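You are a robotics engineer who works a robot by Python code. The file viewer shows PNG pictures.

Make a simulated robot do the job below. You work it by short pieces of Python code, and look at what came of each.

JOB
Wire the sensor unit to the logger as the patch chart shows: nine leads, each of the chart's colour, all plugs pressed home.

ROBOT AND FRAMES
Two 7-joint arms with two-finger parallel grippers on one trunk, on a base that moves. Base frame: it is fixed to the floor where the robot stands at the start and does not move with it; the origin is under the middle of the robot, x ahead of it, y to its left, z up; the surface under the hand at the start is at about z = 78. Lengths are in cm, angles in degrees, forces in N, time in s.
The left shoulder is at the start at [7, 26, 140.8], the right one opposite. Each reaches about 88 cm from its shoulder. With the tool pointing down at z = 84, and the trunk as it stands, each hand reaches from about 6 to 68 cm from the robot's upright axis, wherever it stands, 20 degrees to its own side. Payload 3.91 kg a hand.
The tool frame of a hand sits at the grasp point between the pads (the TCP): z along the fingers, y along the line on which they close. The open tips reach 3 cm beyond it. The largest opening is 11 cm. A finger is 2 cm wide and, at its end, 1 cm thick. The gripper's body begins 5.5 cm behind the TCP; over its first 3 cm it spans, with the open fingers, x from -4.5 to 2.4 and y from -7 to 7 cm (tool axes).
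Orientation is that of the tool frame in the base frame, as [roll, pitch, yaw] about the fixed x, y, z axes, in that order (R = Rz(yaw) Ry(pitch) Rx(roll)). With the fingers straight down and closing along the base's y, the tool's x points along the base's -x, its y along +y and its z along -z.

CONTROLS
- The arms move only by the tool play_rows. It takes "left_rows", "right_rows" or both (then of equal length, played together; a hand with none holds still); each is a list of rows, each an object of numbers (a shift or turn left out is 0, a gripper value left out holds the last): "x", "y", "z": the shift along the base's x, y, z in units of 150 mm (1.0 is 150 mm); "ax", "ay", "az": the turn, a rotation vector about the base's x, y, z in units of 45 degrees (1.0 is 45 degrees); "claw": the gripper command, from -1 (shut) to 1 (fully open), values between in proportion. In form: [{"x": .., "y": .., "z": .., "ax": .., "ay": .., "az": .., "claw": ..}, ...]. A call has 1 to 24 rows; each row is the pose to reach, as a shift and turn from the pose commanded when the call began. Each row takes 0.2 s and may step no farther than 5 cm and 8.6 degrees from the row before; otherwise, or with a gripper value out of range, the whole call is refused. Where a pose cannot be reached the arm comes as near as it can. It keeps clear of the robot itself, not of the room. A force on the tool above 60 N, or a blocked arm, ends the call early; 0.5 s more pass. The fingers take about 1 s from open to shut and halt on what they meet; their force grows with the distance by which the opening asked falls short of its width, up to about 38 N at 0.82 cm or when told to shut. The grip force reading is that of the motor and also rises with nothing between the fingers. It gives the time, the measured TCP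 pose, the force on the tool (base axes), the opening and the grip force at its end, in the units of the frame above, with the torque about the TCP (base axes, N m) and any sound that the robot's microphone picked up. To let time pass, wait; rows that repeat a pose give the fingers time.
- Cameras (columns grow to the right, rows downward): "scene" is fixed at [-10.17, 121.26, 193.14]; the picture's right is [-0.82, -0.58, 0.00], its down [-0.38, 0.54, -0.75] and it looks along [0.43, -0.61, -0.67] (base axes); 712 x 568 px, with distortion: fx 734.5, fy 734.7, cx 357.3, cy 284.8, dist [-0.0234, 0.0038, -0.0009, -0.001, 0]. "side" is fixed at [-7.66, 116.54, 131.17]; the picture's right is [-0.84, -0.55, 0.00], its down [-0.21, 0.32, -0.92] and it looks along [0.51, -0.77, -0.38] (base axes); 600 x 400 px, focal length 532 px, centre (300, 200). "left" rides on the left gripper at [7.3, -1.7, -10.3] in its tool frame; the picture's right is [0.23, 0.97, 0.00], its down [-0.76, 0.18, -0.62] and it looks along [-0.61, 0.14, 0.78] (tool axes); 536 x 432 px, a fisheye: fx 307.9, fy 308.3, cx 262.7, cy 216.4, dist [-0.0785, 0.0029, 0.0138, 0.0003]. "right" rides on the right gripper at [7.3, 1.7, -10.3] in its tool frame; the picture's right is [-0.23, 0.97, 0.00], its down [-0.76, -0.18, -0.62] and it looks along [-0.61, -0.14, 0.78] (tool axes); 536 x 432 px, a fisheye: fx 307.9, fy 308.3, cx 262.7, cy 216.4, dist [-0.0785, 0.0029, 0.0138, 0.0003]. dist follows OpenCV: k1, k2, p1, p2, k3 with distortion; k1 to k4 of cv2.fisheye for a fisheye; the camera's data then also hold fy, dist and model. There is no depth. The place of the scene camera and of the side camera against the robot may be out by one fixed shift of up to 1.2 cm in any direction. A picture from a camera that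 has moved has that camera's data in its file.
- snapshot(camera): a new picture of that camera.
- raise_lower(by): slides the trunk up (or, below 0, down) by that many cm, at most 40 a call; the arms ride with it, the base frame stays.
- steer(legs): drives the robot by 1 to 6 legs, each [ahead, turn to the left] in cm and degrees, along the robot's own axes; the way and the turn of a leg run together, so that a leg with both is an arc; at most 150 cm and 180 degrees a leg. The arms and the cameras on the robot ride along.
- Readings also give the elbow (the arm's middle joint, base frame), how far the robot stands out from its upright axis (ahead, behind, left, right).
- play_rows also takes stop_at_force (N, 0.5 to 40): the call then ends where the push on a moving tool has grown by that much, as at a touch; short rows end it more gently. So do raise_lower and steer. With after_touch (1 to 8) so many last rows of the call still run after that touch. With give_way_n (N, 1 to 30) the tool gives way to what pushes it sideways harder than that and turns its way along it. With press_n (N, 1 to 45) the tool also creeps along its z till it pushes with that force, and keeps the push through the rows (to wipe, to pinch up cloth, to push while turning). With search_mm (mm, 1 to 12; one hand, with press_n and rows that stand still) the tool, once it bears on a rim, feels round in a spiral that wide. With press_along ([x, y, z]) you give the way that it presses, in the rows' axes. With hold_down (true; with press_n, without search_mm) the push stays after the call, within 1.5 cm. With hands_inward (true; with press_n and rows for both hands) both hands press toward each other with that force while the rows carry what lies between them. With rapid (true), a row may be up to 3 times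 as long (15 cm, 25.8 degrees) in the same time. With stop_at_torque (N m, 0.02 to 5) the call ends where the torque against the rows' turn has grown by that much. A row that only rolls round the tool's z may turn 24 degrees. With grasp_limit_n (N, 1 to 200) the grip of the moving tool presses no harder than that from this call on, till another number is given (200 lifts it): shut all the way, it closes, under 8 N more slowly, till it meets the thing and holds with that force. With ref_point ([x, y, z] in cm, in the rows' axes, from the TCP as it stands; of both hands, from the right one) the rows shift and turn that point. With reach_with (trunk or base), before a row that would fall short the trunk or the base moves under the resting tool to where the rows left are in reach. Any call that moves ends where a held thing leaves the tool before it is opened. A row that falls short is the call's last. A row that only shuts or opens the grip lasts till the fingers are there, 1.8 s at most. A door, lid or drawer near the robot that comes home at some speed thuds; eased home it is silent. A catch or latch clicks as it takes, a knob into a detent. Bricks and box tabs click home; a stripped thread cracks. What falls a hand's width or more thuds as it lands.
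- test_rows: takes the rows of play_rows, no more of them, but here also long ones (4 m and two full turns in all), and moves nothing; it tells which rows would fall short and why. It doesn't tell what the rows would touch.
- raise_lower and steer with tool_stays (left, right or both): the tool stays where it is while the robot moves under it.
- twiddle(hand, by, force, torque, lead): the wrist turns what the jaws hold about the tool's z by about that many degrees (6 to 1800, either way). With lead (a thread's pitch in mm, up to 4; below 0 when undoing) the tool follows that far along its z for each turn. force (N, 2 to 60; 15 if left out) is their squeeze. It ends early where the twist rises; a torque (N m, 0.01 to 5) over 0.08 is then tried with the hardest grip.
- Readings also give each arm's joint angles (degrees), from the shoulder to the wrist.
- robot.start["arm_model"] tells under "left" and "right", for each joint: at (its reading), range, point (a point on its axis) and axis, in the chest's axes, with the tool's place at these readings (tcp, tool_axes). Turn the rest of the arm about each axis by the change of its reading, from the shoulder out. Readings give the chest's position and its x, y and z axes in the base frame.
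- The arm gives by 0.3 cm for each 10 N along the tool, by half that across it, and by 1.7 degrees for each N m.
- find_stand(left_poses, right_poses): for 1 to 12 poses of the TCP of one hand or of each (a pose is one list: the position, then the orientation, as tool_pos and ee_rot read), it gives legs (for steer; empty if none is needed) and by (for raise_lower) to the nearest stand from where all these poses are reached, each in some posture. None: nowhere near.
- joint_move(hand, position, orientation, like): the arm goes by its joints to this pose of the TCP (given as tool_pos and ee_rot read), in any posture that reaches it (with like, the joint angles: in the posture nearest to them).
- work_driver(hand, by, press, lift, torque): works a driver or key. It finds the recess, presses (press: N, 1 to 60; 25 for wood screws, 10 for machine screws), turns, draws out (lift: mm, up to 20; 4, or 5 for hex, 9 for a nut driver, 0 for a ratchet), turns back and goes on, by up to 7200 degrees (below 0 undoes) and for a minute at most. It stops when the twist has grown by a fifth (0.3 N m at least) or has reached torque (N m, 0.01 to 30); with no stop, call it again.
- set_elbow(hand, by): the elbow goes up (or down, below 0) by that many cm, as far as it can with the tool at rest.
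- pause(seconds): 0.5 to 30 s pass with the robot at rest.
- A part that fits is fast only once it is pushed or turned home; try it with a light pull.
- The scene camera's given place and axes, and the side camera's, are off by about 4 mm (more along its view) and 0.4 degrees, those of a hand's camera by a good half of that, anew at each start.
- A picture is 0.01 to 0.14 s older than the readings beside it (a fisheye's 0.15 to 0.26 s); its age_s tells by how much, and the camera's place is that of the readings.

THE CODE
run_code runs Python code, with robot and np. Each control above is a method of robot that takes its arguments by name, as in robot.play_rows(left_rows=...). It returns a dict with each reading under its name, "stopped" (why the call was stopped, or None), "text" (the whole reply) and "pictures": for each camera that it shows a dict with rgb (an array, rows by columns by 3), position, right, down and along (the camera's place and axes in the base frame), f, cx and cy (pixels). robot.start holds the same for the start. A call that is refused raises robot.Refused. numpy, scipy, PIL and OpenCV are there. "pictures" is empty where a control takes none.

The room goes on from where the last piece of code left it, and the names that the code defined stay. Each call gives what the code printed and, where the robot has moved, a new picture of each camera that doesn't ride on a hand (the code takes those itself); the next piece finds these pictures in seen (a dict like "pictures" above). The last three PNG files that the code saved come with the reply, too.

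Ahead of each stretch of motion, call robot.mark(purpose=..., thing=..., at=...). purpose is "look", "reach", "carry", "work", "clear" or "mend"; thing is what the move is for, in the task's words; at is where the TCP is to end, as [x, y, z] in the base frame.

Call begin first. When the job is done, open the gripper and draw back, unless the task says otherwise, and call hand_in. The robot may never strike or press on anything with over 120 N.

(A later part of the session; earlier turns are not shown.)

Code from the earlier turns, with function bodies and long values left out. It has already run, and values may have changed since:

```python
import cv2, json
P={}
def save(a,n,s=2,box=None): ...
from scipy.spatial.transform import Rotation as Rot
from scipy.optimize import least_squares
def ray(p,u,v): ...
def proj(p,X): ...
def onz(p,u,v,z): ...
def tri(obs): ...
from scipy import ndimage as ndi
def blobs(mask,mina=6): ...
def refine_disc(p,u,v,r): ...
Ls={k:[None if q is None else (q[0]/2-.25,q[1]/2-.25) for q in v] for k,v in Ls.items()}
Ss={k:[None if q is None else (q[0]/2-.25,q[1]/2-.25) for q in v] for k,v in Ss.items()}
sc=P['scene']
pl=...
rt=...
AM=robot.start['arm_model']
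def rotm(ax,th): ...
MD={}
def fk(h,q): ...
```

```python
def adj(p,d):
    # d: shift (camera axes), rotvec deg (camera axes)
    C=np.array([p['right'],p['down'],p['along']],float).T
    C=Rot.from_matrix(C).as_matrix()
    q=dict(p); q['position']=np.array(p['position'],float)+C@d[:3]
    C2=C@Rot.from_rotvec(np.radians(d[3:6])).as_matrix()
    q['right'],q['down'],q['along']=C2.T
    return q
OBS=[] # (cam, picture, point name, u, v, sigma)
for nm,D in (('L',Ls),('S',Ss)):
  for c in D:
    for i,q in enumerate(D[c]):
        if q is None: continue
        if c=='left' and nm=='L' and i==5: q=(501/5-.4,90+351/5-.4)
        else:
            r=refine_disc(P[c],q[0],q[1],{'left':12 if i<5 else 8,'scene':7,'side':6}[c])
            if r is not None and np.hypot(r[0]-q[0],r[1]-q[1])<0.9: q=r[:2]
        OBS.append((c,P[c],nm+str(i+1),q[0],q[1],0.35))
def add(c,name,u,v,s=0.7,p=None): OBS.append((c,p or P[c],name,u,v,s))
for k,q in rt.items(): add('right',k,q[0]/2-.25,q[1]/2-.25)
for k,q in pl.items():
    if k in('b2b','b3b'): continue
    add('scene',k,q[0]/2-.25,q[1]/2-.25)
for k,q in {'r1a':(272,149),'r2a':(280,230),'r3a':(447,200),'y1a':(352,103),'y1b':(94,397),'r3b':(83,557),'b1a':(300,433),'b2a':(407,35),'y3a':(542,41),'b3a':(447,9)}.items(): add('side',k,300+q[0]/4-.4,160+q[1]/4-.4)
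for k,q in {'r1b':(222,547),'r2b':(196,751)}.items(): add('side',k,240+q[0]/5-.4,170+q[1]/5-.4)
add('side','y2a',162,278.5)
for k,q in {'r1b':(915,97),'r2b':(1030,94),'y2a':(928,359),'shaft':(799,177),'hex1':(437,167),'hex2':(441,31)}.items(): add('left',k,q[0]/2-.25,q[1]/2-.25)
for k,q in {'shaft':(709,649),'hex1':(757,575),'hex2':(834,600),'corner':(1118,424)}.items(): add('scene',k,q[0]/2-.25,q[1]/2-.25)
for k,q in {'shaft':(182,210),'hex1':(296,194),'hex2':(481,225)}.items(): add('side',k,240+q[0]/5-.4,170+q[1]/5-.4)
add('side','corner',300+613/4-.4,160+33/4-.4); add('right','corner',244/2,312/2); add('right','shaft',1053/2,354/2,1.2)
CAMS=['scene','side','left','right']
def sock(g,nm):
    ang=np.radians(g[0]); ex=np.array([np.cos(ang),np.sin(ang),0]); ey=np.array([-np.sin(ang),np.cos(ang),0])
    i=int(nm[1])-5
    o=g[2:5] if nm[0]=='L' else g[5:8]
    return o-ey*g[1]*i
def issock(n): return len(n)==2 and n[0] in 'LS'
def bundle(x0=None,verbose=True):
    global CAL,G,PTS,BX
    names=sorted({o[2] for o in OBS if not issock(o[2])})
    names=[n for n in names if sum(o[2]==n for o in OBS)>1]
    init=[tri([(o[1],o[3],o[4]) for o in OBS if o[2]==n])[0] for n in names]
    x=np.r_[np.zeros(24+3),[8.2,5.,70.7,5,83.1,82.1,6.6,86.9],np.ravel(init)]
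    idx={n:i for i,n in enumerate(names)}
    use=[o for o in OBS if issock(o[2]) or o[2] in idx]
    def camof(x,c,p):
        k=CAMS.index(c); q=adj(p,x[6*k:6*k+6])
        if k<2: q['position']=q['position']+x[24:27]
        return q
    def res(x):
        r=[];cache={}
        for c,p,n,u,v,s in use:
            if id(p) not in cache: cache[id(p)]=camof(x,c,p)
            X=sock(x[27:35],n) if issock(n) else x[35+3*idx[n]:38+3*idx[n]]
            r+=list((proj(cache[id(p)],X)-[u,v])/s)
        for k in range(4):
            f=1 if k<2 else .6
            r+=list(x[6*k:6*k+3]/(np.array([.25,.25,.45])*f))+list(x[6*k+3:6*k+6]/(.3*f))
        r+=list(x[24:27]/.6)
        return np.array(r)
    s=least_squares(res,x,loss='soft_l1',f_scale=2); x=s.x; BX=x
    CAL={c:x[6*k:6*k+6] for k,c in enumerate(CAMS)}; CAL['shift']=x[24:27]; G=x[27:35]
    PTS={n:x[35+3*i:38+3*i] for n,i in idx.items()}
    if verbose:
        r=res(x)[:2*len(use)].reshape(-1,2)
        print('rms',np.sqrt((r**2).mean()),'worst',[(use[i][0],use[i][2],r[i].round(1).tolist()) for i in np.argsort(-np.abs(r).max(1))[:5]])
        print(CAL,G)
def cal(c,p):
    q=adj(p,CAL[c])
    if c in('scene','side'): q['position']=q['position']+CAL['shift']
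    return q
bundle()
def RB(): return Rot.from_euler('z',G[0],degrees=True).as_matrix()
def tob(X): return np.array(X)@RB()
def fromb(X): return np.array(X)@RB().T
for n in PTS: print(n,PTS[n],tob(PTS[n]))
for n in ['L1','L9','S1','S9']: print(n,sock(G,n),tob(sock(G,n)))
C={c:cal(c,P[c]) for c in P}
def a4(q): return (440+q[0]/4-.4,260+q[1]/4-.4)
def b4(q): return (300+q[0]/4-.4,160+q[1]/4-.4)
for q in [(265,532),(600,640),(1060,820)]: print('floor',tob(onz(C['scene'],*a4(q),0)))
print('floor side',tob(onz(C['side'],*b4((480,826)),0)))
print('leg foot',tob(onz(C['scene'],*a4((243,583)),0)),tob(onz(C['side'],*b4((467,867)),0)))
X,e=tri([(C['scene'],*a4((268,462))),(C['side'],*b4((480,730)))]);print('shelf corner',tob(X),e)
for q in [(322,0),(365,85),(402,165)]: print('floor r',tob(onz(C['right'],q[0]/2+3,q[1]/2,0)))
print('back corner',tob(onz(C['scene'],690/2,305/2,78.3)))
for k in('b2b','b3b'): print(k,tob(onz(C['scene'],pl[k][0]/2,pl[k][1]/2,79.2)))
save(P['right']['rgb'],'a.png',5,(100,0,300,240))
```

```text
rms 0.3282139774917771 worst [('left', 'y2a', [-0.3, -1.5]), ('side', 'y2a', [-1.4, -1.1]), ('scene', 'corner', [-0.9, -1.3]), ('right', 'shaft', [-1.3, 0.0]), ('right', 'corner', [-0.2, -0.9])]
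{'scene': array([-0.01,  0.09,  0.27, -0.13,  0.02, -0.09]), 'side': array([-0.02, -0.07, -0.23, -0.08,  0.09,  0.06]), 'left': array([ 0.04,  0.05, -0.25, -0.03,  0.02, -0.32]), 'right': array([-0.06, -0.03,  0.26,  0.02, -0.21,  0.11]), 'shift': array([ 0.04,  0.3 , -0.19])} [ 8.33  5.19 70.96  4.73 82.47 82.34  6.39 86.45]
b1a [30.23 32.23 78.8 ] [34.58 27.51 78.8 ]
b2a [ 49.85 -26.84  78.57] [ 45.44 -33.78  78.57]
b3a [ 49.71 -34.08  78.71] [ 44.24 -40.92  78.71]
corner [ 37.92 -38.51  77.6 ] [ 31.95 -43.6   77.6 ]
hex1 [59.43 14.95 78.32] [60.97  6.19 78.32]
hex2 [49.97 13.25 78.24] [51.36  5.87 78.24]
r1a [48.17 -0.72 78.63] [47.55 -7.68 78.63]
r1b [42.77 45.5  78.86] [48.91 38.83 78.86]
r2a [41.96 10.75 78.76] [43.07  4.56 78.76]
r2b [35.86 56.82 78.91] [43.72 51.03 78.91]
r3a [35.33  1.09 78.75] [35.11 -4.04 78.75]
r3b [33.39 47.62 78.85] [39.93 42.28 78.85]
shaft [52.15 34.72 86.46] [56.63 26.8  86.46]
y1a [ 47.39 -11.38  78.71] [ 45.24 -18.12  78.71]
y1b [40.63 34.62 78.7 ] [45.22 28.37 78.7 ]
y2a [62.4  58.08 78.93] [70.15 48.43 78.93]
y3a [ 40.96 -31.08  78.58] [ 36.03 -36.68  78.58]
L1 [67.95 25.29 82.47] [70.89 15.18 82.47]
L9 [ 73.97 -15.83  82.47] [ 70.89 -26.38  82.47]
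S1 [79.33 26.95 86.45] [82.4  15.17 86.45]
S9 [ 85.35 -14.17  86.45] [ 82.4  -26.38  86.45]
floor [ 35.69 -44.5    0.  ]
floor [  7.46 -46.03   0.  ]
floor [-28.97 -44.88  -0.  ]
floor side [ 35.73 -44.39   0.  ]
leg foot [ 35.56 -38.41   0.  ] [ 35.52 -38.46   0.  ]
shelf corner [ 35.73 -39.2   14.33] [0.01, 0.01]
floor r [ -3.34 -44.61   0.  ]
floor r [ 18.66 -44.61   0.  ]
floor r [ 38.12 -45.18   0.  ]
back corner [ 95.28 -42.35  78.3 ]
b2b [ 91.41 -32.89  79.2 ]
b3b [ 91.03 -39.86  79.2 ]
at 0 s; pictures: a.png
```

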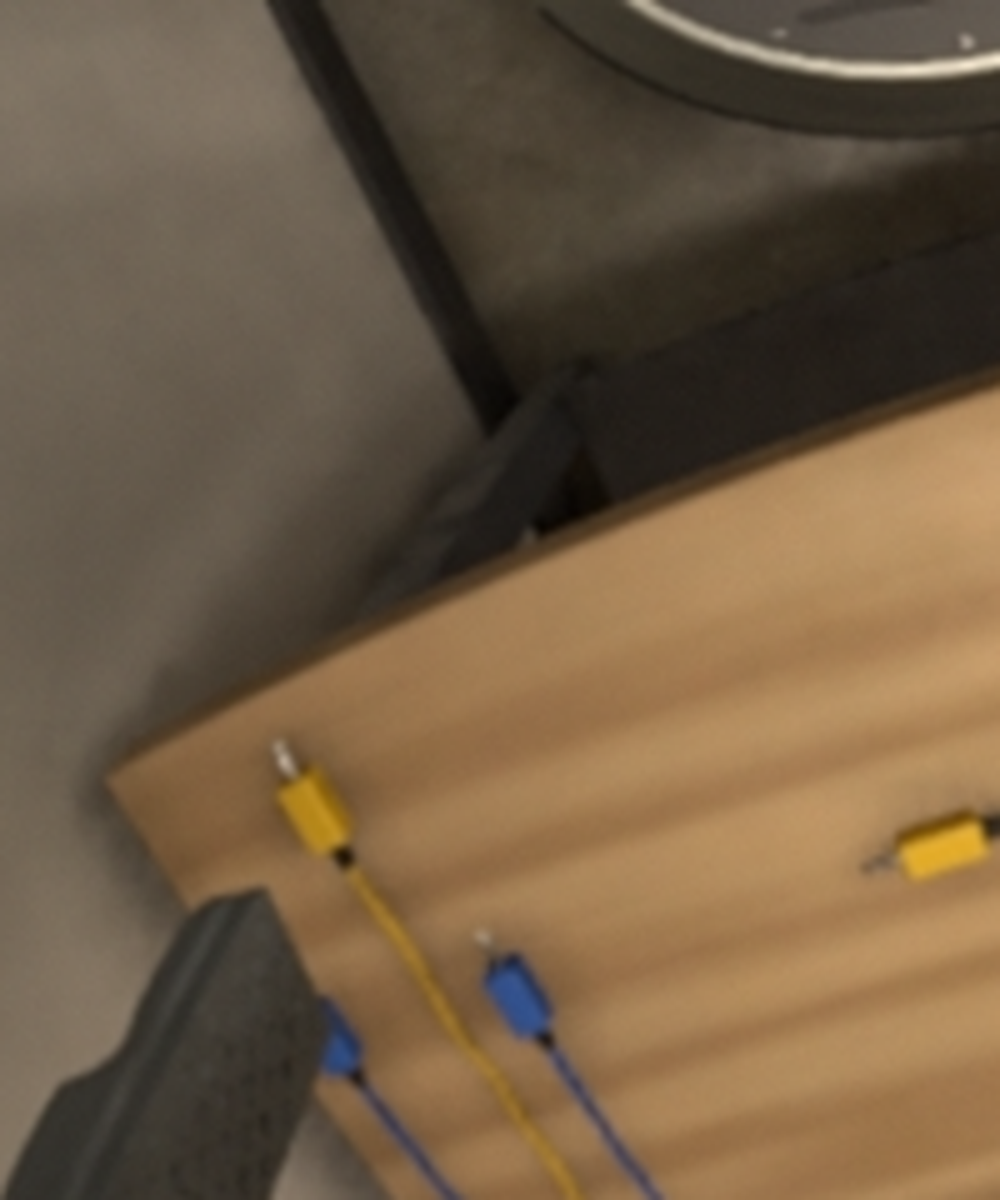

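```python
import time
Z=np.array([0,0,1.]); TZ=77.95
def unit(v): v=np.array(v,float); return v/np.linalg.norm(v)
def toolR(a,u,th=45,side=1):
    t=np.radians(th); z=np.sin(t)*a-np.cos(t)*u; x=side*(np.cos(t)*a+np.sin(t)*u)
    return np.array([x,np.cross(z,x),z]).T
def hd(deg): return np.array([np.cos(np.radians(deg)),np.sin(np.radians(deg)),0])
def pickpose(c,yaw,th=45,side=1):
    a=hd(yaw); return np.array([c[0],c[1],TZ+3.0])-1.6*a, toolR(a,Z,th,side)
def inspose(s,yaw,th=45,side=1,h=0):
    u=-hd(yaw); return s+2.25*u+Z*(3.1+h), toolR(-Z,u,th,side)
def ik(h,p,R,q0,qpref=None,iters=60,wn=0.0):
    q=np.array(q0,float); rng=MD[h]['rng']
    for it in range(iters):
        pp,RR,pts,axs=fk(h,q)
        e=np.r_[p-pp,20*Rot.from_matrix(R@RR.T).as_rotvec()]
        n=np.linalg.norm(e)
        if n<0.01: break
        if n>8: e*=8/n
        J=np.vstack([np.cross(axs,pp-pts).T,20*axs.T]); free=np.ones(7,bool)
        for _ in range(3):
            Jf=J*free; dq=np.degrees(Jf.T@np.linalg.solve(Jf@Jf.T+1.0*np.eye(6),e))
            bad=((q<=rng[:,0]+1e-6)&(dq<0))|((q>=rng[:,1]-1e-6)&(dq>0))
            if not (bad&free).any(): break
            free&=~bad
        q=np.clip(q+dq,rng[:,0],rng[:,1])
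    return q,n
def chestT(x,y,head,z): return np.array([x,y,z]),Rot.from_euler('z',head,degrees=True).as_matrix()
rs=np.random.default_rng(0)
def sols(h,p,R,T,n=14):
    pc=T[1].T@(p-T[0]); Rc=T[1].T@R; out=[]; rng=MD[h]['rng']
    for k in range(n):
        q,e=ik(h,pc,Rc,rs.uniform(rng[:,0]*.7,rng[:,1]*.8),iters=50)
        if e<0.05:
            pts=fk(h,q)[2]@T[1].T+T[0]
            out.append((q,pts,min((q-rng[:,0]).min(),(rng[:,1]-q).min())))
    return out
def okenv(pts):
    b=tob(pts)
    return b[3:6,1].min()>-39.5 and (b[3,2]>TZ+9 or b[3,0]<24) and b[4,2]>TZ+7
def rep(name,h,pose,T):
    s=[x for x in sols(h,*pose,T) if okenv(x[1])]
    if not s: print(name,h,'NONE'); return
    b=max(s,key=lambda x:x[2]); print(name,h,len(s),'marg %.0f'%b[2],b[0].round(0),'elb',tob(b[1][3]).round(0))
t0=time.time()
A=G[0]
for zc in (138,125):
  print('--- z',zc); T=chestT(4.6,.3,A,zc)
  for nm,h,yw in [('r1b','left',90),('r3b','left',90),('r2b','left',90),('r1a','right',-90),('r3a','right',-90),('r2a','right',-90),('y1a','right',-90),('y3a','right',180),('b2a','right',180),('b1a','left',-90),('y2a','left',-90)]:
    rep(nm,h,pickpose(PTS[nm],A+yw),T)
  for nm,h,yw in [('S1','left',0),('S4','left',0),('S6','left',-15),('L1','left',0),('L6','left',0),('L9','left',-20),('S3','right',15),('S5','right',0),('S9','right',0),('L3','right',0),('L9','right',0)]:
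    rep(nm,h,inspose(sock(G,nm),A+yw),T)
print(time.time()-t0)
r=robot.test_rows(left_rows=[{'x':-.5,'z':-1}]); print(r)
```

```text
--- z 138
r1b left 6 marg 12 [  25.   27.  -68.   75.   39. -103.  -77.] elb [ 27.  40. 107.]
r3b left 3 marg 8 [   5.   27.  -27.   89.  -55. -107.  -11.] elb [ 17.  42. 104.]
r2b left 12 marg 14 [  14.   34.  -58.   75.   70.  -92. -112.] elb [ 21.  45. 106.]
r1a right 2 marg 6 [  30.  -12.  -64.   45.   -8. -109.  -27.] elb [ 31. -16. 107.]
r3a right NONE
r2a right NONE
y1a right 1 marg 0 [  59.  -20. -145.   48.  -84.   -3.   84.] elb [ 40. -12. 118.]
y3a right 2 marg 8 [  65.   22. -139.   60.  -62.   36.  128.] elb [ 43. -39. 121.]
b2a right 3 marg 0 [  36.    8.   21.   25.  -51. -115.   38.] elb [ 36. -33. 110.]
b1a left 10 marg 11 [  36.   59.  -98.   92.  -18.   16. -161.] elb [ 24.  57. 120.]
y2a left NONE
S1 left 7 marg 33 [ 59.  10. -87.  43. -17. -32.  96.] elb [ 44.  29. 118.]
S4 left NONE
S6 left NONE
L1 left 9 marg 44 [ 53.  21. -97.  72.  -8. -49. 103.] elb [ 40.  37. 116.]
L6 left NONE
L9 left NONE
S3 right NONE
S5 right 10 marg 16 [ 55.  -7. -72.  24.  -9. -33.  77.] elb [ 43. -19. 118.]
S9 right 10 marg 43 [ 49.  20. -61.  47. -15. -31.  70.] elb [ 40. -37. 115.]
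L3 right 9 marg 14 [ 44.  -9. -80.  43.   4. -52.  77.] elb [ 38. -17. 112.]
L9 right 9 marg 45 [ 22.  22. -37.  75.  -4. -44.  44.] elb [ 28. -39. 106.]
--- z 125
r1b left 2 marg 0 [  83.   14. -141.   94.  -84.  -15.   89.] elb [ 48.  33. 118.]
r3b left 2 marg 0 [  82.   17. -147.  113.  -84.  -22.  107.] elb [ 48.  35. 117.]
r2b left 10 marg 4 [ 23. -19.  38. 104.  75. -26. 142.] elb [28. 15. 93.]
r1a right NONE
r3a right NONE
r2a right NONE
y1a right 3 marg 0 [  82.  -18. -142.   85.  -84.    8.  104.] elb [ 46. -13. 118.]
y3a right 3 marg 8 [  79.  -13.  125.   90.   64.   33. -164.] elb [ 48. -20. 116.]
b2a right 5 marg 7 [  81.   18. -140.   62.  -75.   47.  124.] elb [ 47. -36. 117.]
b1a left 3 marg 14 [   1.   63.  -28.  115.  -58.    5. -158.] elb [ 15.  59. 106.]
y2a left NONE
S1 left 8 marg 41 [ 62.  18. -68.  66. -36. -49.  97.] elb [ 45.  35. 109.]
S4 left 9 marg 20 [ 66.  -3. -73.  46. -31. -51.  98.] elb [ 46.  21. 110.]
S6 left 7 marg 5 [ 59. -18. -47.  30.  -8. -45.  45.] elb [ 43.  12. 109.]
L1 left 11 marg 48 [ 42.  25. -57.  92. -29. -67.  87.] elb [ 37.  39. 100.]
L6 left 11 marg 14 [ 54.  -9. -75.  60. -19. -70.  94.] elb [ 42.  16. 104.]
L9 left NONE
S3 right 10 marg 17 [ 67.  -6. -74.  42. -30. -39.  86.] elb [ 46. -20. 111.]
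S5 right 10 marg 28 [ 64.   5. -70.  56. -33. -53.  96.] elb [ 46. -27. 109.]
S9 right 10 marg 45 [ 46.  22. -35.  70. -32. -53.  63.] elb [ 39. -39. 102.]
L3 right 10 marg 22 [ 50.  -1. -71.  71. -17. -73.  87.] elb [ 41. -23. 102.]
L9 right 6 marg 42 [ 21.  19. -18.  96. -23. -65.  45.] elb [ 28. -38.  93.]
21.35494303703308
{'stopped': None, 'text': 'every row is in reach', 'every row is in reach': '', 'pictures': {}}
at 0 s; pictures: scene, side
```

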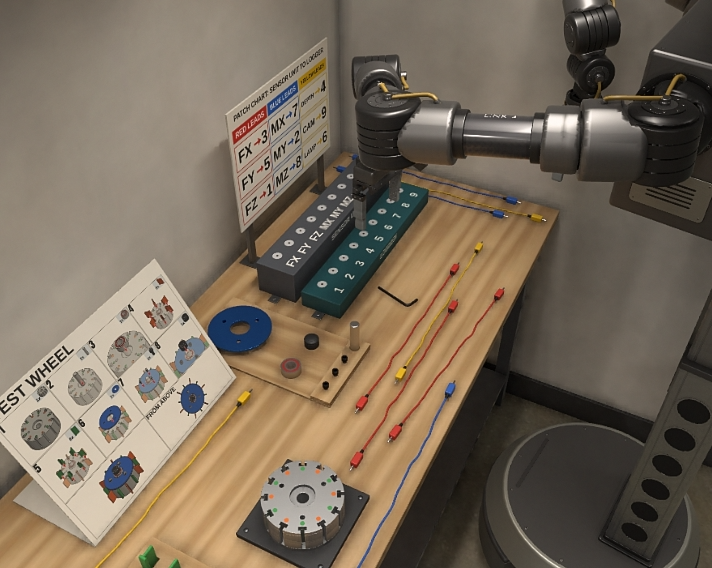

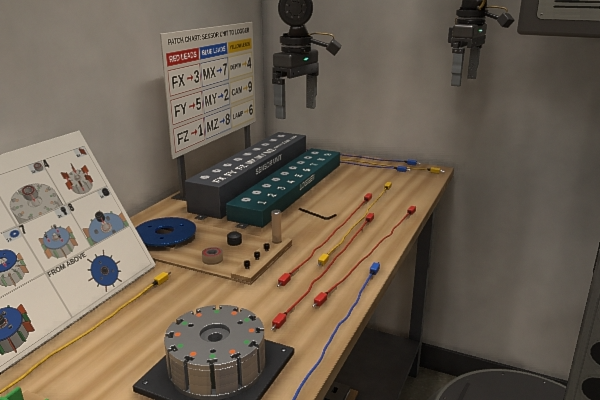

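```python
J7=np.radians(np.arange(-170,171,5.)); J6=np.radians(np.arange(-115,115.1,2.5))
def _geo(p,R,S,j7,j6,s7):
    # returns xf, y6, W for arrays j7,j6 ; zero pose: tool=diag(-1,1,-1)
    B=R@np.diag([-1,1,-1.]); bx,by,bz=B.T
    c,s=np.cos(s7*j7)[...,None],np.sin(s7*j7)[...,None]
    x6=c*bx-s*by; y6=s*bx+c*by
    c,s=np.cos(j6)[...,None],np.sin(j6)[...,None]
    xf=c*x6-s*bz; z5=s*x6+c*bz
    W=p+19.0*bz+7.75*z5
    return xf,y6,z5,W
def aik(h,p,R,J7=J7):
    sg=1 if h=='left' else -1; S=np.array([6.97,26.01*sg,0]); rng=MD[h]['rng']
    g7,g6=np.meshgrid(J7,J6,indexing='ij')
    def f(j7,j6):
        xf,y6,z5,W=_geo(p,R,S,j7,j6,sg); d=S-W
        dx=(d*xf).sum(-1); dz=np.sqrt(np.maximum((d*d).sum(-1)-dx*dx,1e-9))
        return dx,dz,xf,y6,z5,W,d
    dx,dz,*_=f(g7,g6); out=[]
    for br in (1,-1):
        F=np.hypot(dx-3.1,br*dz-23.21)-37.957
        i,j=np.nonzero(F[:,:-1]*F[:,1:]<0)
        if not len(i): continue
        j7=J7[i]; j6=J6[j]+(J6[j+1]-J6[j])*F[i,j]/(F[i,j]-F[i,j+1])
        a,b,xf,y6,z5,W,d=f(j7,j6)
        zf=br*(d-a[:,None]*xf)/b[:,None]; yf=np.cross(zf,xf)
        E=W+3.1*xf+23.21*zf
        j5=sg*np.arctan2((y6*zf).sum(1),(y6*yf).sum(1))
        e=E-S; ang=np.arctan2((e*xf).sum(1),-(e*zf).sum(1))-np.arctan2(3.1,37.83); j4=-ang
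        c,s=np.cos(j4)[:,None],np.sin(j4)[:,None]
        xu=c*xf-s*zf; zu=s*xf+c*zf
        M=np.stack([xu,yf,zu],2)
        eu=Rot.from_matrix(M).as_euler('YXZ')
        for alt in (0,1):
            e1,e2,e3=eu.T
            if alt: e1,e2,e3=e1+np.pi,np.pi-e2,e3+np.pi
            q=np.degrees(np.stack([-e1,sg*e2,sg*e3,j4,j5,j6,j7],1)); q=(q+180)%360-180
            mg=np.minimum(q-rng[:,0],rng[:,1]-q).min(1); k=mg>0
            if k.any(): out.append(np.c_[q[k],mg[k],E[k],W[k]])
    return np.vstack(out) if out else np.zeros((0,14))
for h in MD:
    p,R,_,_=fk(h,MD[h]['at']+[0,0,0,-5,10,0,0]); o=aik(h,p,R); print(len(o),max(np.linalg.norm(fk(h,x[:7])[0]-p) for x in o))
def allsol(h,pose,T,wall=-39.5):
    o=aik(h,T[1].T@(pose[0]-T[0]),T[1].T@pose[1])
    if not len(o): return o
    o[:,8:11]=tob(o[:,8:11]@T[1].T+T[0]); o[:,11:14]=tob(o[:,11:14]@T[1].T+T[0])
    k=(o[:,9]>wall)&(o[:,12]>wall)&((o[:,10]>TZ+11)|(o[:,8]<24))&(o[:,13]>TZ+8)
    return o[k]
def marg(h,pose,T):
    o=allsol(h,pose,T); return -1 if not len(o) else o[:,7].max()
def pickpose(c,yaw,th=35,side=1):
    a=hd(yaw); t=np.radians(th); hz=3*np.cos(t)+np.sin(t)+.15; off=np.cos(t)+3*np.sin(t)+.3-1.5
    return np.array([c[0],c[1],TZ+hz])-off*a, toolR(a,Z,th,side)
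def inspose(s,yaw,th=35,side=1,h=0):
    u=-hd(yaw); t=np.radians(th); hz=3*np.cos(t)+np.sin(t)+.15-.75; off=np.cos(t)+3*np.sin(t)+.3
    return s+hz*u+Z*(off+h), toolR(-Z,u,th,side)
def TB(xb,yb,hb,z):
    p=fromb([xb,yb,z]); return chestT(p[0],p[1],A+hb,z)
PK=[('r1b','left',90),('r3b','left',90),('r2b','left',90),('y1b','left',90),('r1a','right',-90),('r3a','right',-90),('r2a','right',-90),('y1a','right',-90),('y3a','right',180),('b2a','right',180),('b1a','left',-90),('y2a','left',-90)]
IN=[('S1','left',0),('S4','left',0),('S6','left',-15),('L1','left',0),('L6','left',-10),('L9','left',-20),('S3','right',15),('S5','right',0),('S9','right',0),('L3','right',0),('L9','right',0)]
print(' '*28,' '.join('%4s'%x[0] for x in PK+IN))
t0=time.time()
for th,side in((45,1),(35,1),(35,-1),(28,-1)):
 for xb,yb,hb in((4.5,0,0),(4.5,8,0)):
  for zc in (140,132,124):
    T=TB(xb,yb,hb,zc)
    print('%3d %2d  %4.1f %3d %3d %3d    '%(th,side,xb,yb,hb,zc),' '.join('%4.0f'%m for m in [marg(h,pickpose(PTS[n],A+yw,th,side),T) for n,h,yw in PK]+[marg(h,inspose(sock(G,n),A+yw,th,side),T) for n,h,yw in IN]))
print(time.time()-t0)
```

```text
6 0.02963394310705354
2 0.05217398115706806
                              r1b  r3b  r2b  y1b  r1a  r3a  r2a  y1a  y3a  b2a  b1a  y2a   S1   S4   S6   L1   L6   L9   S3   S5   S9   L3   L9
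 45  1   4.5   0   0 140       17   14   27    6    9   -1   -1    4   13   10   18   -1   29   -1   -1   43   -1   -1   -1   -1   39   12   46
 45  1   4.5   0   0 132        3    2   12   -1   -1   -1   -1   -1   14    3   17   -1   38   14   -1   48   14   -1   11   25   48   20   46
 45  1   4.5   0   0 124       -1   -1    3   -1   -1   -1   -1    3    7   10   22   -1   41   20    5   48   17   -1   18   29   45   22   45
 45  1   4.5   8   0 140       11    7   16    4   13   -1    5    5    9   13   22   -1   -1   -1   -1   32   -1   -1   -1   27   36   26   61
 45  1   4.5   8   0 132       -1   -1    4   -1   -1   -1   -1   -1   12   -1   22   -1   27   -1   -1   38   -1   -1   26   36   55   32   60
 45  1   4.5   8   0 124       -1   -1   -1   -1   -1   -1   -1   -1    7   11   21   -1   31    3   -1   39    3   -1   31   39   52   33   44
 35  1   4.5   0   0 140       21   19   32   11   12    2   -1    8   15   12   20   -1   31   -1   -1   42   -1   -1   -1   -1   41   10   46
 35  1   4.5   0   0 132        7    7   16    5   -1   -1   -1    5    7   15   22   -1   40   17   -1   48   15   -1   16   27   47   20   46
 35  1   4.5   0   0 124        7   -1    4    2   -1   -1   -1    1    2   10   21   -1   44   23   12   49   20   -1   23   32   46   25   45
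 35  1   4.5   8   0 140       15   13   21    8    9    3    9   10   18   18   22   -1   16   -1   -1   31   -1   -1   -1   29   38   25   60
 35  1   4.5   8   0 132        6   -1    8    5    4   -1   -1    2    7   18   27   -1   29   -1   -1   38   -1   -1   29   38   58   32   60
 35  1   4.5   8   0 124        3   -1    3    1    3   -1   -1    7    2   12   16   -1   34    8   -1   42    5   -1   35   43   61   36   48
 35 -1   4.5   0   0 140       21   19   32   11   12    2   -1    8   15   12   50   -1   31   -1   -1   42   -1   -1   -1   -1   41   10   37
 35 -1   4.5   0   0 132        7    7   16    5   -1   -1   -1    5   10   15   34   -1   40   17   -1   48   15   -1   16   27   47   20   27
 35 -1   4.5   0   0 124        7   -1    4    2   -1   -1   -1    1    9   10   21   -1   44   23   12   49   20   -1   23   32   42   25   27
 35 -1   4.5   8   0 140       15   13   21    8    9    3    9   10   21   18   46   -1   16   -1   -1   31   -1   -1   -1   29   38   25   60
 35 -1   4.5   8   0 132        6   -1    8    5    4   -1   -1    2   21   18   30   -1   29   -1   -1   38   -1   -1   29   38   58   32   47
 35 -1   4.5   8   0 124        3   -1    3    1    3   -1   -1    7   18   19   16   -1   34    8   -1   42    5   -1   35   43   61   36   42
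 28 -1   4.5   0   0 140       24   23   34   15   14    5    2   11   12   21   45   -1   29   -1   -1   39   -1   -1   -1   -1   39    7   42
 28 -1   4.5   0   0 132       11   10   19    5    4   -1   -1    7    9   11   30   -1   40   16   -1   47   14   -1   16   27   47   19   22
 28 -1   4.5   0   0 124        8    6   11   10    5   -1   -1    6    9   10    6   -1   45   24   13   50   20   -1   24   33   37   24   17
 28 -1   4.5   8   0 140       18   17   25   12   12    6   11   13   21   19   43   -1   -1   -1   -1   29   -1   -1   -1   27   36   23   58
 28 -1   4.5   8   0 132        8    7   11    5    9    5   -1    9   19   19   27   -1   29   -1   -1   36   -1   -1   30   38   58   31   42
 28 -1   4.5   8   0 124       10    8    3    9    5    1    0   -1   18   17   13   21   35    9   -1   41    5   -1   36   43   62   35   37
2.6064326763153076
at 0 s; pictures: none, as the robot has not moved
```

```python
def B(x,y,z): return fromb([x,y,z])
items=[(n,'left',pickpose(PTS[n],A-90,35,-1)) for n in ('r3a','r1a','r2a','y1a','b1a','y2a')]
items+=[(n,'right',pickpose(PTS[n],A+180,25,-1)) for n in ('y3a','b2a')]
items+=[('topI','left',inspose(B(48,-3,122),A-20,35,-1)),('topP','left',(B(52,-6,126),toolR(hd(A-90),Z,35,-1)))]
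items+=[('m%d'%y,'right',inspose(B(52,-5,82),A+y,40,-1)) for y in (-20,0,30,60,80)]
items+=[(n,'left',inspose(sock(G,n),A+y,35,-1)) for n,y in (('S1',0),('S2',0),('L1',0),('L2',0),('L4',-10),('L6',-15),('S4',-10),('S6',-15),('S8',-20))]
items+=[(n,'right',inspose(sock(G,n),A+y,40,-1)) for n,y in (('L3',15),('L5',10),('S3',15),('S5',10),('S7',0),('S9',0),('L7',10),('L8',10),('L9',10))]
print(' '*9,' '.join('%4s'%x[0] for x in items))
for hb in (25,0,-15,-25):
  for zc in (132,126,120):
    T=TB(4.6,-.3,hb,zc); print('%4d %4d'%(hb,zc),' '.join('%4.0f'%marg(h,ps,T) for n,h,ps in items))
from scipy.spatial.transform import Slerp
def lerp(p0,p1,s):
    return p0[0]+(p1[0]-p0[0])*s, Rot.from_rotvec(Rot.from_matrix(p1[1]@p0[1].T).as_rotvec()*s).as_matrix()@p0[1]
def simpath(h,q,poses,T):
    out=[]
    for p,R in poses:
        q,e=ik(h,T[1].T@(p-T[0]),T[1].T@R,q,iters=30); pts=tob(fk(h,q)[2]@T[1].T+T[0])
        out.append((q.copy(),e,pts))
    return out
def simwp(h,q,wps,T,names=None):
    p,R,_,_=fk(h,q); cur=(T[1]@p+T[0],T[1]@R); rng=MD[h]['rng']
    for i,w in enumerate(wps):
        o=simpath(h,q,[lerp(cur,w,s) for s in np.linspace(0,1,16)[1:]],T); q=o[-1][0]; cur=w
        print(h,names[i] if names else i,'q',q.round(0),'err %.1f'%max(x[1] for x in o),'marg %.0f'%min(np.minimum(x[0]-rng[:,0],rng[:,1]-x[0]).min() for x in o),'elb',o[-1][2][3].round(0),'minY %.0f minZ %.0f'%(min(x[2][3:6,1].min() for x in o),min(x[2][3,2] for x in o)))
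    return q
T=TB(4.6,-.3,0,126); D={n:ps for n,h,ps in items}
up=lambda ps,d:(ps[0]+Z*d,ps[1])
simwp('left',MD['left']['at'],[up(D['r3a'],8),D['r3a'],D['topI'],D['S1'],up(D['y1a'],8),D['y1a'],D['topI'],D['L4']],T)
mid=(B(30,-18,98),toolR(-Z,-hd(A+90),65,-1))
simwp('right',MD['right']['at'],[mid,up(inspose(B(45,-12,82),A+30,40,-1),5),D['m30'],up(D['L3'],5),D['L3'],D['m30'],D['S7']],T)
```

```text
r3a  r1a  r2a  y1a  b1a  y2a  y3a  b2a topI topP m-20   m0  m30  m60  m80   S1   S2   L1   L2   L4   L6   S4   S6   S8   L3   L5   S3   S5   S7   S9   L7   L8   L9
  25  132   22    4   26   -1   37   -1   16   16    4    8    5   13    2   22   10   -1   -1   16    9   -1   -1   -1   -1   -1   51   43   56   58   55   42   32   32   32
  25  126   22    7   28   -1   40   -1    9   22    8    8   -1    7   -1    1   -1   -1   -1   20   13    3   -1   -1   -1   -1   43   34   57   51   47   47   30   31   33
  25  120   20    8   28   -1   29   -1   -1   15   13    7   -1   -1    1   -1   -1    1   -1   22   16    5   -1   -1   -1   -1   36   28   46   44   42   32   23   14   11
   0  132   38   35   43   21   34   -1   11   11    2   38   11   25   17   22   17   40   34   49   42   32   18   23   -1   -1   27   40   14   30   40   47   42   32   27
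   0  126   28   37   33   22   24   -1    9    9   -1   37    4   19   22   22    4   44   38   51   46   35   22   27   11   -1   29   42   19   33   43   45   42   37   32
   0  120   19   37   25   22   15   -1    7    8   -1   36   -1   12   17    3    1   46   39   44   45   37   24   29   15   -1   30   43   22   35   45   45   44   43    3
 -15  132   29   46   33   38   30   -1    0   15   -1   23   19   26   32   27   17   62   57   48   49   50   38   47   33   13    5   20   -1   -1    6   21   33   36   32
 -15  126   18   37   22   38   19   -1   -1    1   -1   28   13   28   36   23   12   55   56   38   42   47   41   50   37   21    9   23   -1    3   17   28   35   35   32
 -15  120    8   29   13   38    3   13   -1   -1   -1   33    6   21   29   12    2   50   50   31   34   40   42   52   39   24   11   24   -1    9   20   31   34   34   33
 -25  132   24   39   28   47   28   -1   -1    8   -1   14   11   20   31   27   26   54   56   42   42   49   49   59   49   34   -1    5   -1   -1   -1   -1   18   23   27
 -25  126   -1   29   16   37   10   -1   -1   11   -1   18   12   21   31   28   22   46   48   32   34   40   44   54   52   38   -1    9   -1   -1   -1   -1   22   26   27
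 -25  120    3   20    7   30    6   21   -1   10   -1   25   12   21   29   16    9   40   43   23   26   32   37   48   52   40   -1   11   -1   -1   -1    9   24   26   25
left 0 q [ 62.  19. -93. 128. -57. -35.  90.] err 0.0 marg 2 elb [ 44.  35. 109.] minY 8 minZ 109
left 1 q [ 51.  21. -95. 116. -45. -36.  68.] err 0.0 marg 17 elb [ 40.  37. 103.] minY 8 minZ 103
left 2 q [138.  -4. -91. 139. -84. -17.  39.] err 0.0 marg 0 elb [ 37.  20. 154.] minY 1 minZ 106
left 3 q [  84.   13. -127.   70.  -21.  -40.  -39.] err 0.0 marg 0 elb [ 49.  32. 121.] minY 4 minZ 121
left 4 q [ 54.  -2. -72.  90. -68. -30.  69.] err 0.0 marg 7 elb [ 43.  21. 105.] minY -6 minZ 105
left 5 q [ 48.  -1. -76.  81. -56. -29.  55.] err 0.0 marg 16 elb [ 40.  22. 101.] minY -6 minZ 101
left 6 q [138.  -4. -91. 139. -84. -17.  39.] err 0.0 marg 0 elb [ 37.  20. 154.] minY -6 minZ 104
left 7 q [  86.   -5. -138.   81.  -28.  -51.  -17.] err 0.0 marg 0 elb [ 49.  20. 121.] minY 1 minZ 121
right 0 q [ 111.   36. -147.  144.  -20.  -10.  -99.] err 5.0 marg 0 elb [ 42. -47. 135.] minY -47 minZ 135
right 1 q [  18.   41.  -74.  139.   29.  -67. -156.] err 4.7 marg 0 elb [ 22. -49.  97.] minY -53 minZ 97
right 2 q [  30.   31.  -79.  119.   11.  -63. -133.] err 0.0 marg 7 elb [ 29. -43.  97.] minY -49 minZ 97
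right 3 q [  44.    4.  -62.   83.   -7.  -67. -121.] err 0.0 marg 27 elb [ 39. -26. 100.] minY -42 minZ 97
right 4 q [  43.    4.  -68.   77.   -1.  -60. -121.] err 0.0 marg 27 elb [ 38. -26.  99.] minY -26 minZ 99
right 5 q [  33.   32.  -82.  119.   12.  -63. -131.] err 0.0 marg 25 elb [ 30. -44.  98.] minY -44 minZ 97
right 6 q [  51.   17.  -57.   69.  -18.  -54. -107.] err 0.0 marg 27 elb [ 41. -35. 104.] minY -44 minZ 98
at 0 s; pictures: none, as the robot has not moved
```

```python
items=[(n,'left',pickpose(PTS[n],A-90,35,-1)) for n in ('r3a','r1a','r2a','y1a','b1a','y2a')]
items+=[(n,'right',pickpose(PTS[n],A+180,25,-1)) for n in ('y3a','b2a')]
items+=[('topP','left',(B(52,0,126),toolR(hd(A-90),Z,35,-1)))]
items+=[('m%d'%y,'right',inspose(B(52,-3,82),A+y,40,-1)) for y in (-20,0,30,60,80)]
items+=[(n,'left',inspose(sock(G,n),A+y,35,-1)) for n,y in (('S1',-10),('S2',-10),('L1',0),('L2',-10),('L4',-15),('L6',-20),('S4',-15),('S6',-20),('S8',-25))]
items+=[(n,'right',inspose(sock(G,n),A+y,38,-1)) for n,y in (('L3',10),('L5',5),('S3',10),('S5',5),('S7',0),('S9',0),('L7',0),('L8',0),('L9',0))]
D={n:ps for n,h,ps in items}
print(' '*14,' '.join('%4s'%x[0] for x in items))
for yb in (8,12):
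 for hb in (20,0,-8,-15,-30,-40):
  for zc in (128,122):
    T=TB(5,yb,hb,zc); print('%4d %4d %4d'%(yb,hb,zc),' '.join('%4.0f'%marg(h,ps,T) for n,h,ps in items))
T=TB(5,10,-5,126)
simwp('left',MD['left']['at'],[up(D['r3a'],8),D['r3a'],D['topP'],D['S1'],up(D['y1a'],8),D['y1a'],D['topP'],D['L4']],T)
q0=allsol('right',up(D['m30'],6),T); q0=q0[q0[:,7].argmax()]; print(q0)
simwp('right',q0[:7],[D['m30'],up(D['L3'],5),D['L3'],D['m30'],D['S7'],D['m0'],D['S9'],D['m60'],D['S3']],T)
```

```text
r3a  r1a  r2a  y1a  b1a  y2a  y3a  b2a topP m-20   m0  m30  m60  m80   S1   S2   L1   L2   L4   L6   S4   S6   S8   L3   L5   S3   S5   S7   S9   L7   L8   L9
   8   20  128   15   -1   22   -1   36   -1   22   23   11   -1   10   14   22   20   -1   -1   15   12   -1   -1   -1   -1   -1   42   37   58   53   51   56   35   36   39
   8   20  122   13    2   23   -1   27   -1   23   21   11   -1    5    4   -1   -1    4   -1   18   15    1   -1   -1   -1   -1   35   28   52   47   45   48   27   28   31
   8    0  128   32   24   41    8   23   -1   17   16   34    8   23   25   34   22   37   30   41   38   24    8   14   -1   -1   39   51   31   43   52   62   50   51   47
   8    0  122   29   25   32    9   -1   18   18   17   34    0   17   16    4   11   39   32   42   40   27   12   18   -1   -1   41   46   33   45   55   54   43   43   45
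   8   -8  128   35   34   35   18   18   17   12   17   34   12   28   30   36   26   49   42   47   47   34   20   29    9   -1   29   41   17   29   39   48   51   54   52
   8   -8  122   25   34   26   18    8   23   10   11   37    5   22   22   18    5   51   44   40   46   37   23   31   15   -1   31   43   20   32   42   51   51   51   52
   8  -15  128   30   41   30   26   16   27    8   14   28   17   33   35   37   32   59   53   43   48   43   29   40   24   -1   20   32   -1   16   27   35   42   47   49
   8  -15  122   21   40   21   26    6   32    7   13   31    9   27   28   26   18   54   55   35   39   44   32   42   28    2   22   34    7   20   30   39   44   48   49
   8  -30  128   21   36   20   43   10   44   12    9   -1   17   26   35   34   27   46   49   33   37   44   47   56   49   33   -1   11   -1   -1   -1   -1   21   25   28
   8  -30  122    9   27   -1   39    3   42    8    7   20   18   27   35   36   30   39   42   26   28   37   42   51   51   36    2   14   -1   -1   -1   -1   23   28   32
   8  -40  128   15   29   15   39    4   48    5   -1    5    9   19   25   21   11   39   41   28   21   37   43   48   56   50   -1   -1   -1   -1   -1   -1    3    7    8
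   8  -40  122    5   19    5   31   -1   55    9    5   -1   10   19   25   23   15   32   34   19   21   28   35   42   52   53   -1   -1   -1   -1   -1   -1    8   12   15
  12   20  128    9   -1   17   -1   35   -1   19   19    5    1   12   14   23   27   -1   -1   10    6   -1   -1   -1   -1   -1   39   35   55   52   52   59   36   38   42
  12   20  122    8   -1   17   -1   26   -1   25   25    5   -1    3    4   -1   22   -1   -1   12    9   -1   -1   -1   -1   -1   31   27   49   46   46   51   28   31   35
  12    0  128   26   18   38    1   22   -1   23   20   29   10   25   24   34   27   31   23   35   32   18   -1    3   -1   -1   45   52   36   47   56   64   50   52   54
  12    0  122   24   19   37    2   -1   17   21   21   28    3   15   15   15   22   34   26   37   34   20    4   10   -1   -1   46   44   38   50   58   60   43   44   47
  12   -8  128   33   28   38   11   17   23   16   17   38   14   30   29   37   32   44   36   43   42   28   12   21   -1   -1   34   46   23   34   43   50   56   59   62
  12   -8  122   30   28   30   12    7   32   15   15   38    7   21   21   24   28   46   39   38   44   31   16   25    4   -1   36   48   26   37   46   54   50   52   54
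  12  -15  128   35   36   34   19   15   36   13   14   32   19   33   34   42   42   54   47   40   48   37   23   33   15   -1   25   37    8   21   30   36   46   51   55
  12  -15  122   26   36   24   20    4   36   11   11   36   12   27   27   30   32   56   49   33   43   39   25   36   20   -1   27   39   13   25   34   41   48   54   55
  12  -30  128   25   41   23   37   -1   53   11   15    6   22   32   40   38   30   48   52   31   40   44   43   55   42   24    4   16   -1   -1   -1   -1   24   28   30
  12  -30  122   15   33   13   38    2   45   11    2   18   21   32   39   40   33   41   46   25   31   36   43   52   45   29    8   18   -1   -1   -1   -1   27   31   34
  12  -40  128   19   33   17   45    0   58    9   -1   -1   14   23   29   25   14   40   43   27   25   37   44   52   56   43   -1   -1   -1   -1   -1   -1    6    8    5
  12  -40  122    9   24    7   37    2   53    5    7   -1   15   23   29   27   18   33   37   21   24   30   36   46   52   46   -1    3   -1   -1   -1   -1   11   14   16
left 0 q [ 64.   6. -95. 118. -57. -38.  99.] err 0.0 marg 2 elb [ 48.  33. 109.] minY 8 minZ 109
left 1 q [ 54.   9. -99. 108. -43. -40.  78.] err 0.0 marg 26 elb [ 45.  35. 104.] minY 8 minZ 104
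left 2 q [108.  12. -70.  98. -74.  16. 102.] err 0.0 marg 10 elb [ 50.  37. 138.] minY 8 minZ 106
left 3 q [  89.    7. -138.   72.  -18.  -37.  -31.] err 0.0 marg 8 elb [ 52.  35. 123.] minY 10 minZ 123
left 4 q [ 60. -11. -79.  76. -59. -28.  72.] err 0.0 marg 12 elb [ 45.  22. 108.] minY -6 minZ 108
left 5 q [ 54. -12. -85.  67. -47. -25.  60.] err 0.0 marg 11 elb [ 43.  22. 105.] minY -6 minZ 105
left 6 q [102.   9. -61.  97. -84.  12. 100.] err 0.0 marg 0 elb [ 51.  36. 136.] minY -5 minZ 106
left 7 q [  84.  -11. -136.   73.  -32.  -48.  -16.] err 0.0 marg 0 elb [ 50.  23. 120.] minY 3 minZ 120
[  19.15   28.05  -35.92  127.67  -54.01  -60.4  -105.     16.33   21.83  -33.84   94.45   37.11  -19.11  104.33]
right 0 q [   7.   25.  -34.  120.  -29.  -55. -137.] err 0.0 marg 17 elb [ 15. -31.  92.] minY -34 minZ 92
right 1 q [  33.    4.  -50.   89.    8.  -65. -149.] err 0.0 marg 23 elb [ 32. -19.  95.] minY -30 minZ 91
right 2 q [  31.    5.  -53.   83.   10.  -57. -148.] err 0.0 marg 23 elb [ 31. -19.  95.] minY -19 minZ 95
right 3 q [  10.   28.  -39.  120.  -25.  -54. -135.] err 0.0 marg 24 elb [ 16. -33.  93.] minY -33 minZ 92
right 4 q [  43.   14.  -35.   67.  -14.  -48. -135.] err 0.0 marg 27 elb [ 36. -26. 100.] minY -33 minZ 93
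right 5 q [  73.   11. -147.  117.   61.  -91.  -98.] err 0.0 marg 0 elb [ 44. -25. 112.] minY -33 minZ 95
right 6 q [  47.   26.  -41.   63.  -24.  -36. -123.] err 0.0 marg 11 elb [ 35. -34. 104.] minY -36 minZ 98
right 7 q [  28.   38.  -49.  109.  -46.  -22. -129.] err 0.0 marg 35 elb [ 24. -40. 100.] minY -40 minZ 100
right 8 q [  51.   -1.  -54.   56.   -9.  -46. -129.] err 0.0 marg 22 elb [ 40. -16. 103.] minY -38 minZ 98
at 0 s; pictures: none, as the robot has not moved
```

```python
LAST=dict(robot.start)
def upd(r,show=True,hands=('left','right')):
    for k,v in r.items():
        if k not in('pictures',): LAST[k]=v
    if show:
        print('t',r.get('clock'),'stopped',r.get('stopped'),'chest',tob(LAST['chest position']))
        for h in hands:
            print(' ',h,'posB',tob(LAST[h+'_tool_pos']),'rot',LAST[h+'_ee_rot'],'F',LAST[h+'_contact_force'],'open',LAST[h+'_opening'],'gf',LAST[h+'_finger_force'],'q',np.round(LAST[h+'_joint angles']),'elbB',tob(LAST[h+'_elbow']).round(0))
        ex={k:v for k,v in r.items() if k not in robot.start}
        if ex: print('  extra',ex)
    return r
def pose(h,r=None):
    r=r or LAST
    return np.array(r[h+'_tool_pos'],float),Rot.from_euler('xyz',r[h+'_ee_rot'],degrees=True).as_matrix()
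def curT(): return np.array(LAST['chest position'],float),Rot.from_matrix(np.array(LAST['chest axes']).T).as_matrix()
def eul(R): return Rot.from_matrix(R).as_euler('xyz',degrees=True).tolist()
tgt=B(4.6,11,0); ang=np.degrees(np.arctan2(tgt[1],tgt[0])); print(tgt,ang)
robot.mark(purpose='reach',thing='red lead',at=D['r3a'][0].tolist())
r=upd(robot.steer(legs=[[0,float(ang)],[float(np.hypot(*tgt[:2])),0],[0,float(1.0-ang)]])); print(r['text'])
r=upd(robot.raise_lower(by=-13))
for c in ('left','right'):
    P[c+'1']=robot.snapshot(camera=c)['pictures'][c]; save(P[c+'1']['rgb'],c[0]+'.png')
```

```text
[ 2.96 11.55  0.  ] 75.63453071983402
t 7.9 stopped None chest [  4.25  10.76 140.66]
  left posB [ 62.75  24.95 107.09] rot [-180.0, 0.0, -177.9] F [-0.4, -0.3, 0.4] open 11.02 gf 0.1 q [ 84.  24. -93.  82. -84.  -5. 148.] elbB [ 51.  45. 137.]
  right posB [ 32.49  -3.57 111.73] rot [179.9, 0.0, -177.8] F [0.0, 0.6, 0.2] open 11.01 gf 0.1 q [ 107.    3. -119.  144.  -60.  -11. -137.] elbB [ 45. -19. 150.]
clock: 7.9
left_tool_pos: [58.47, 33.78, 107.09]
left_ee_rot: [-180.0, 0.0, -177.9]
left_contact_force: [-0.4, -0.3, 0.4]
left_ft_torque: [-0.01, 0.01, -0.03]
left_opening: 11.02
left_finger_force: 0.1
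left_joint angles: [83.5, 24.3, -92.8, 82.5, -83.8, -5.1, 148.1]
left_elbow: [43.63, 51.83, 136.65]
right_tool_pos: [32.66, 1.17, 111.73]
right_ee_rot: [179.9, 0.0, -177.8]
right_contact_force: [0.0, 0.6, 0.2]
right_ft_torque: [-0.01, 0.03, 0.02]
right_opening: 11.01
right_finger_force: 0.1
right_joint angles: [107.1, 3.4, -118.6, 143.8, -59.6, -10.6, -136.7]
right_elbow: [47.28, -12.57, 150.23]
trunk travel left (down, up): [-91.7, 2.3]
robot x, y, heading: [2.54, 11.47, 2.0]
stands out: [62.9, 28.4, 45.8, 33.8]
chest position: [2.65, 11.26, 140.66]
chest axes: [[0.9993, 0.038, -0.0002], [-0.038, 0.9993, -0.0004], [0.0002, 0.0004, 1.0]]
t 10.1 stopped None chest [  4.16  10.77 127.82]
  left posB [62.6  24.95 94.05] rot [-180.0, 0.0, -177.9] F [0.9, 1.4, -0.8] open 11.02 gf 0.1 q [ 84.  24. -93.  82. -84.  -5. 148.] elbB [ 51.  45. 123.]
  right posB [32.51 -3.61 98.67] rot [179.9, 0.1, -177.8] F [-0.6, 0.1, -0.6] open 11.01 gf 0.0 q [ 107.    3. -119.  144.  -60.  -11. -137.] elbB [ 45. -19. 137.]
at 10 s; pictures: scene, side, l.png, r.png
```

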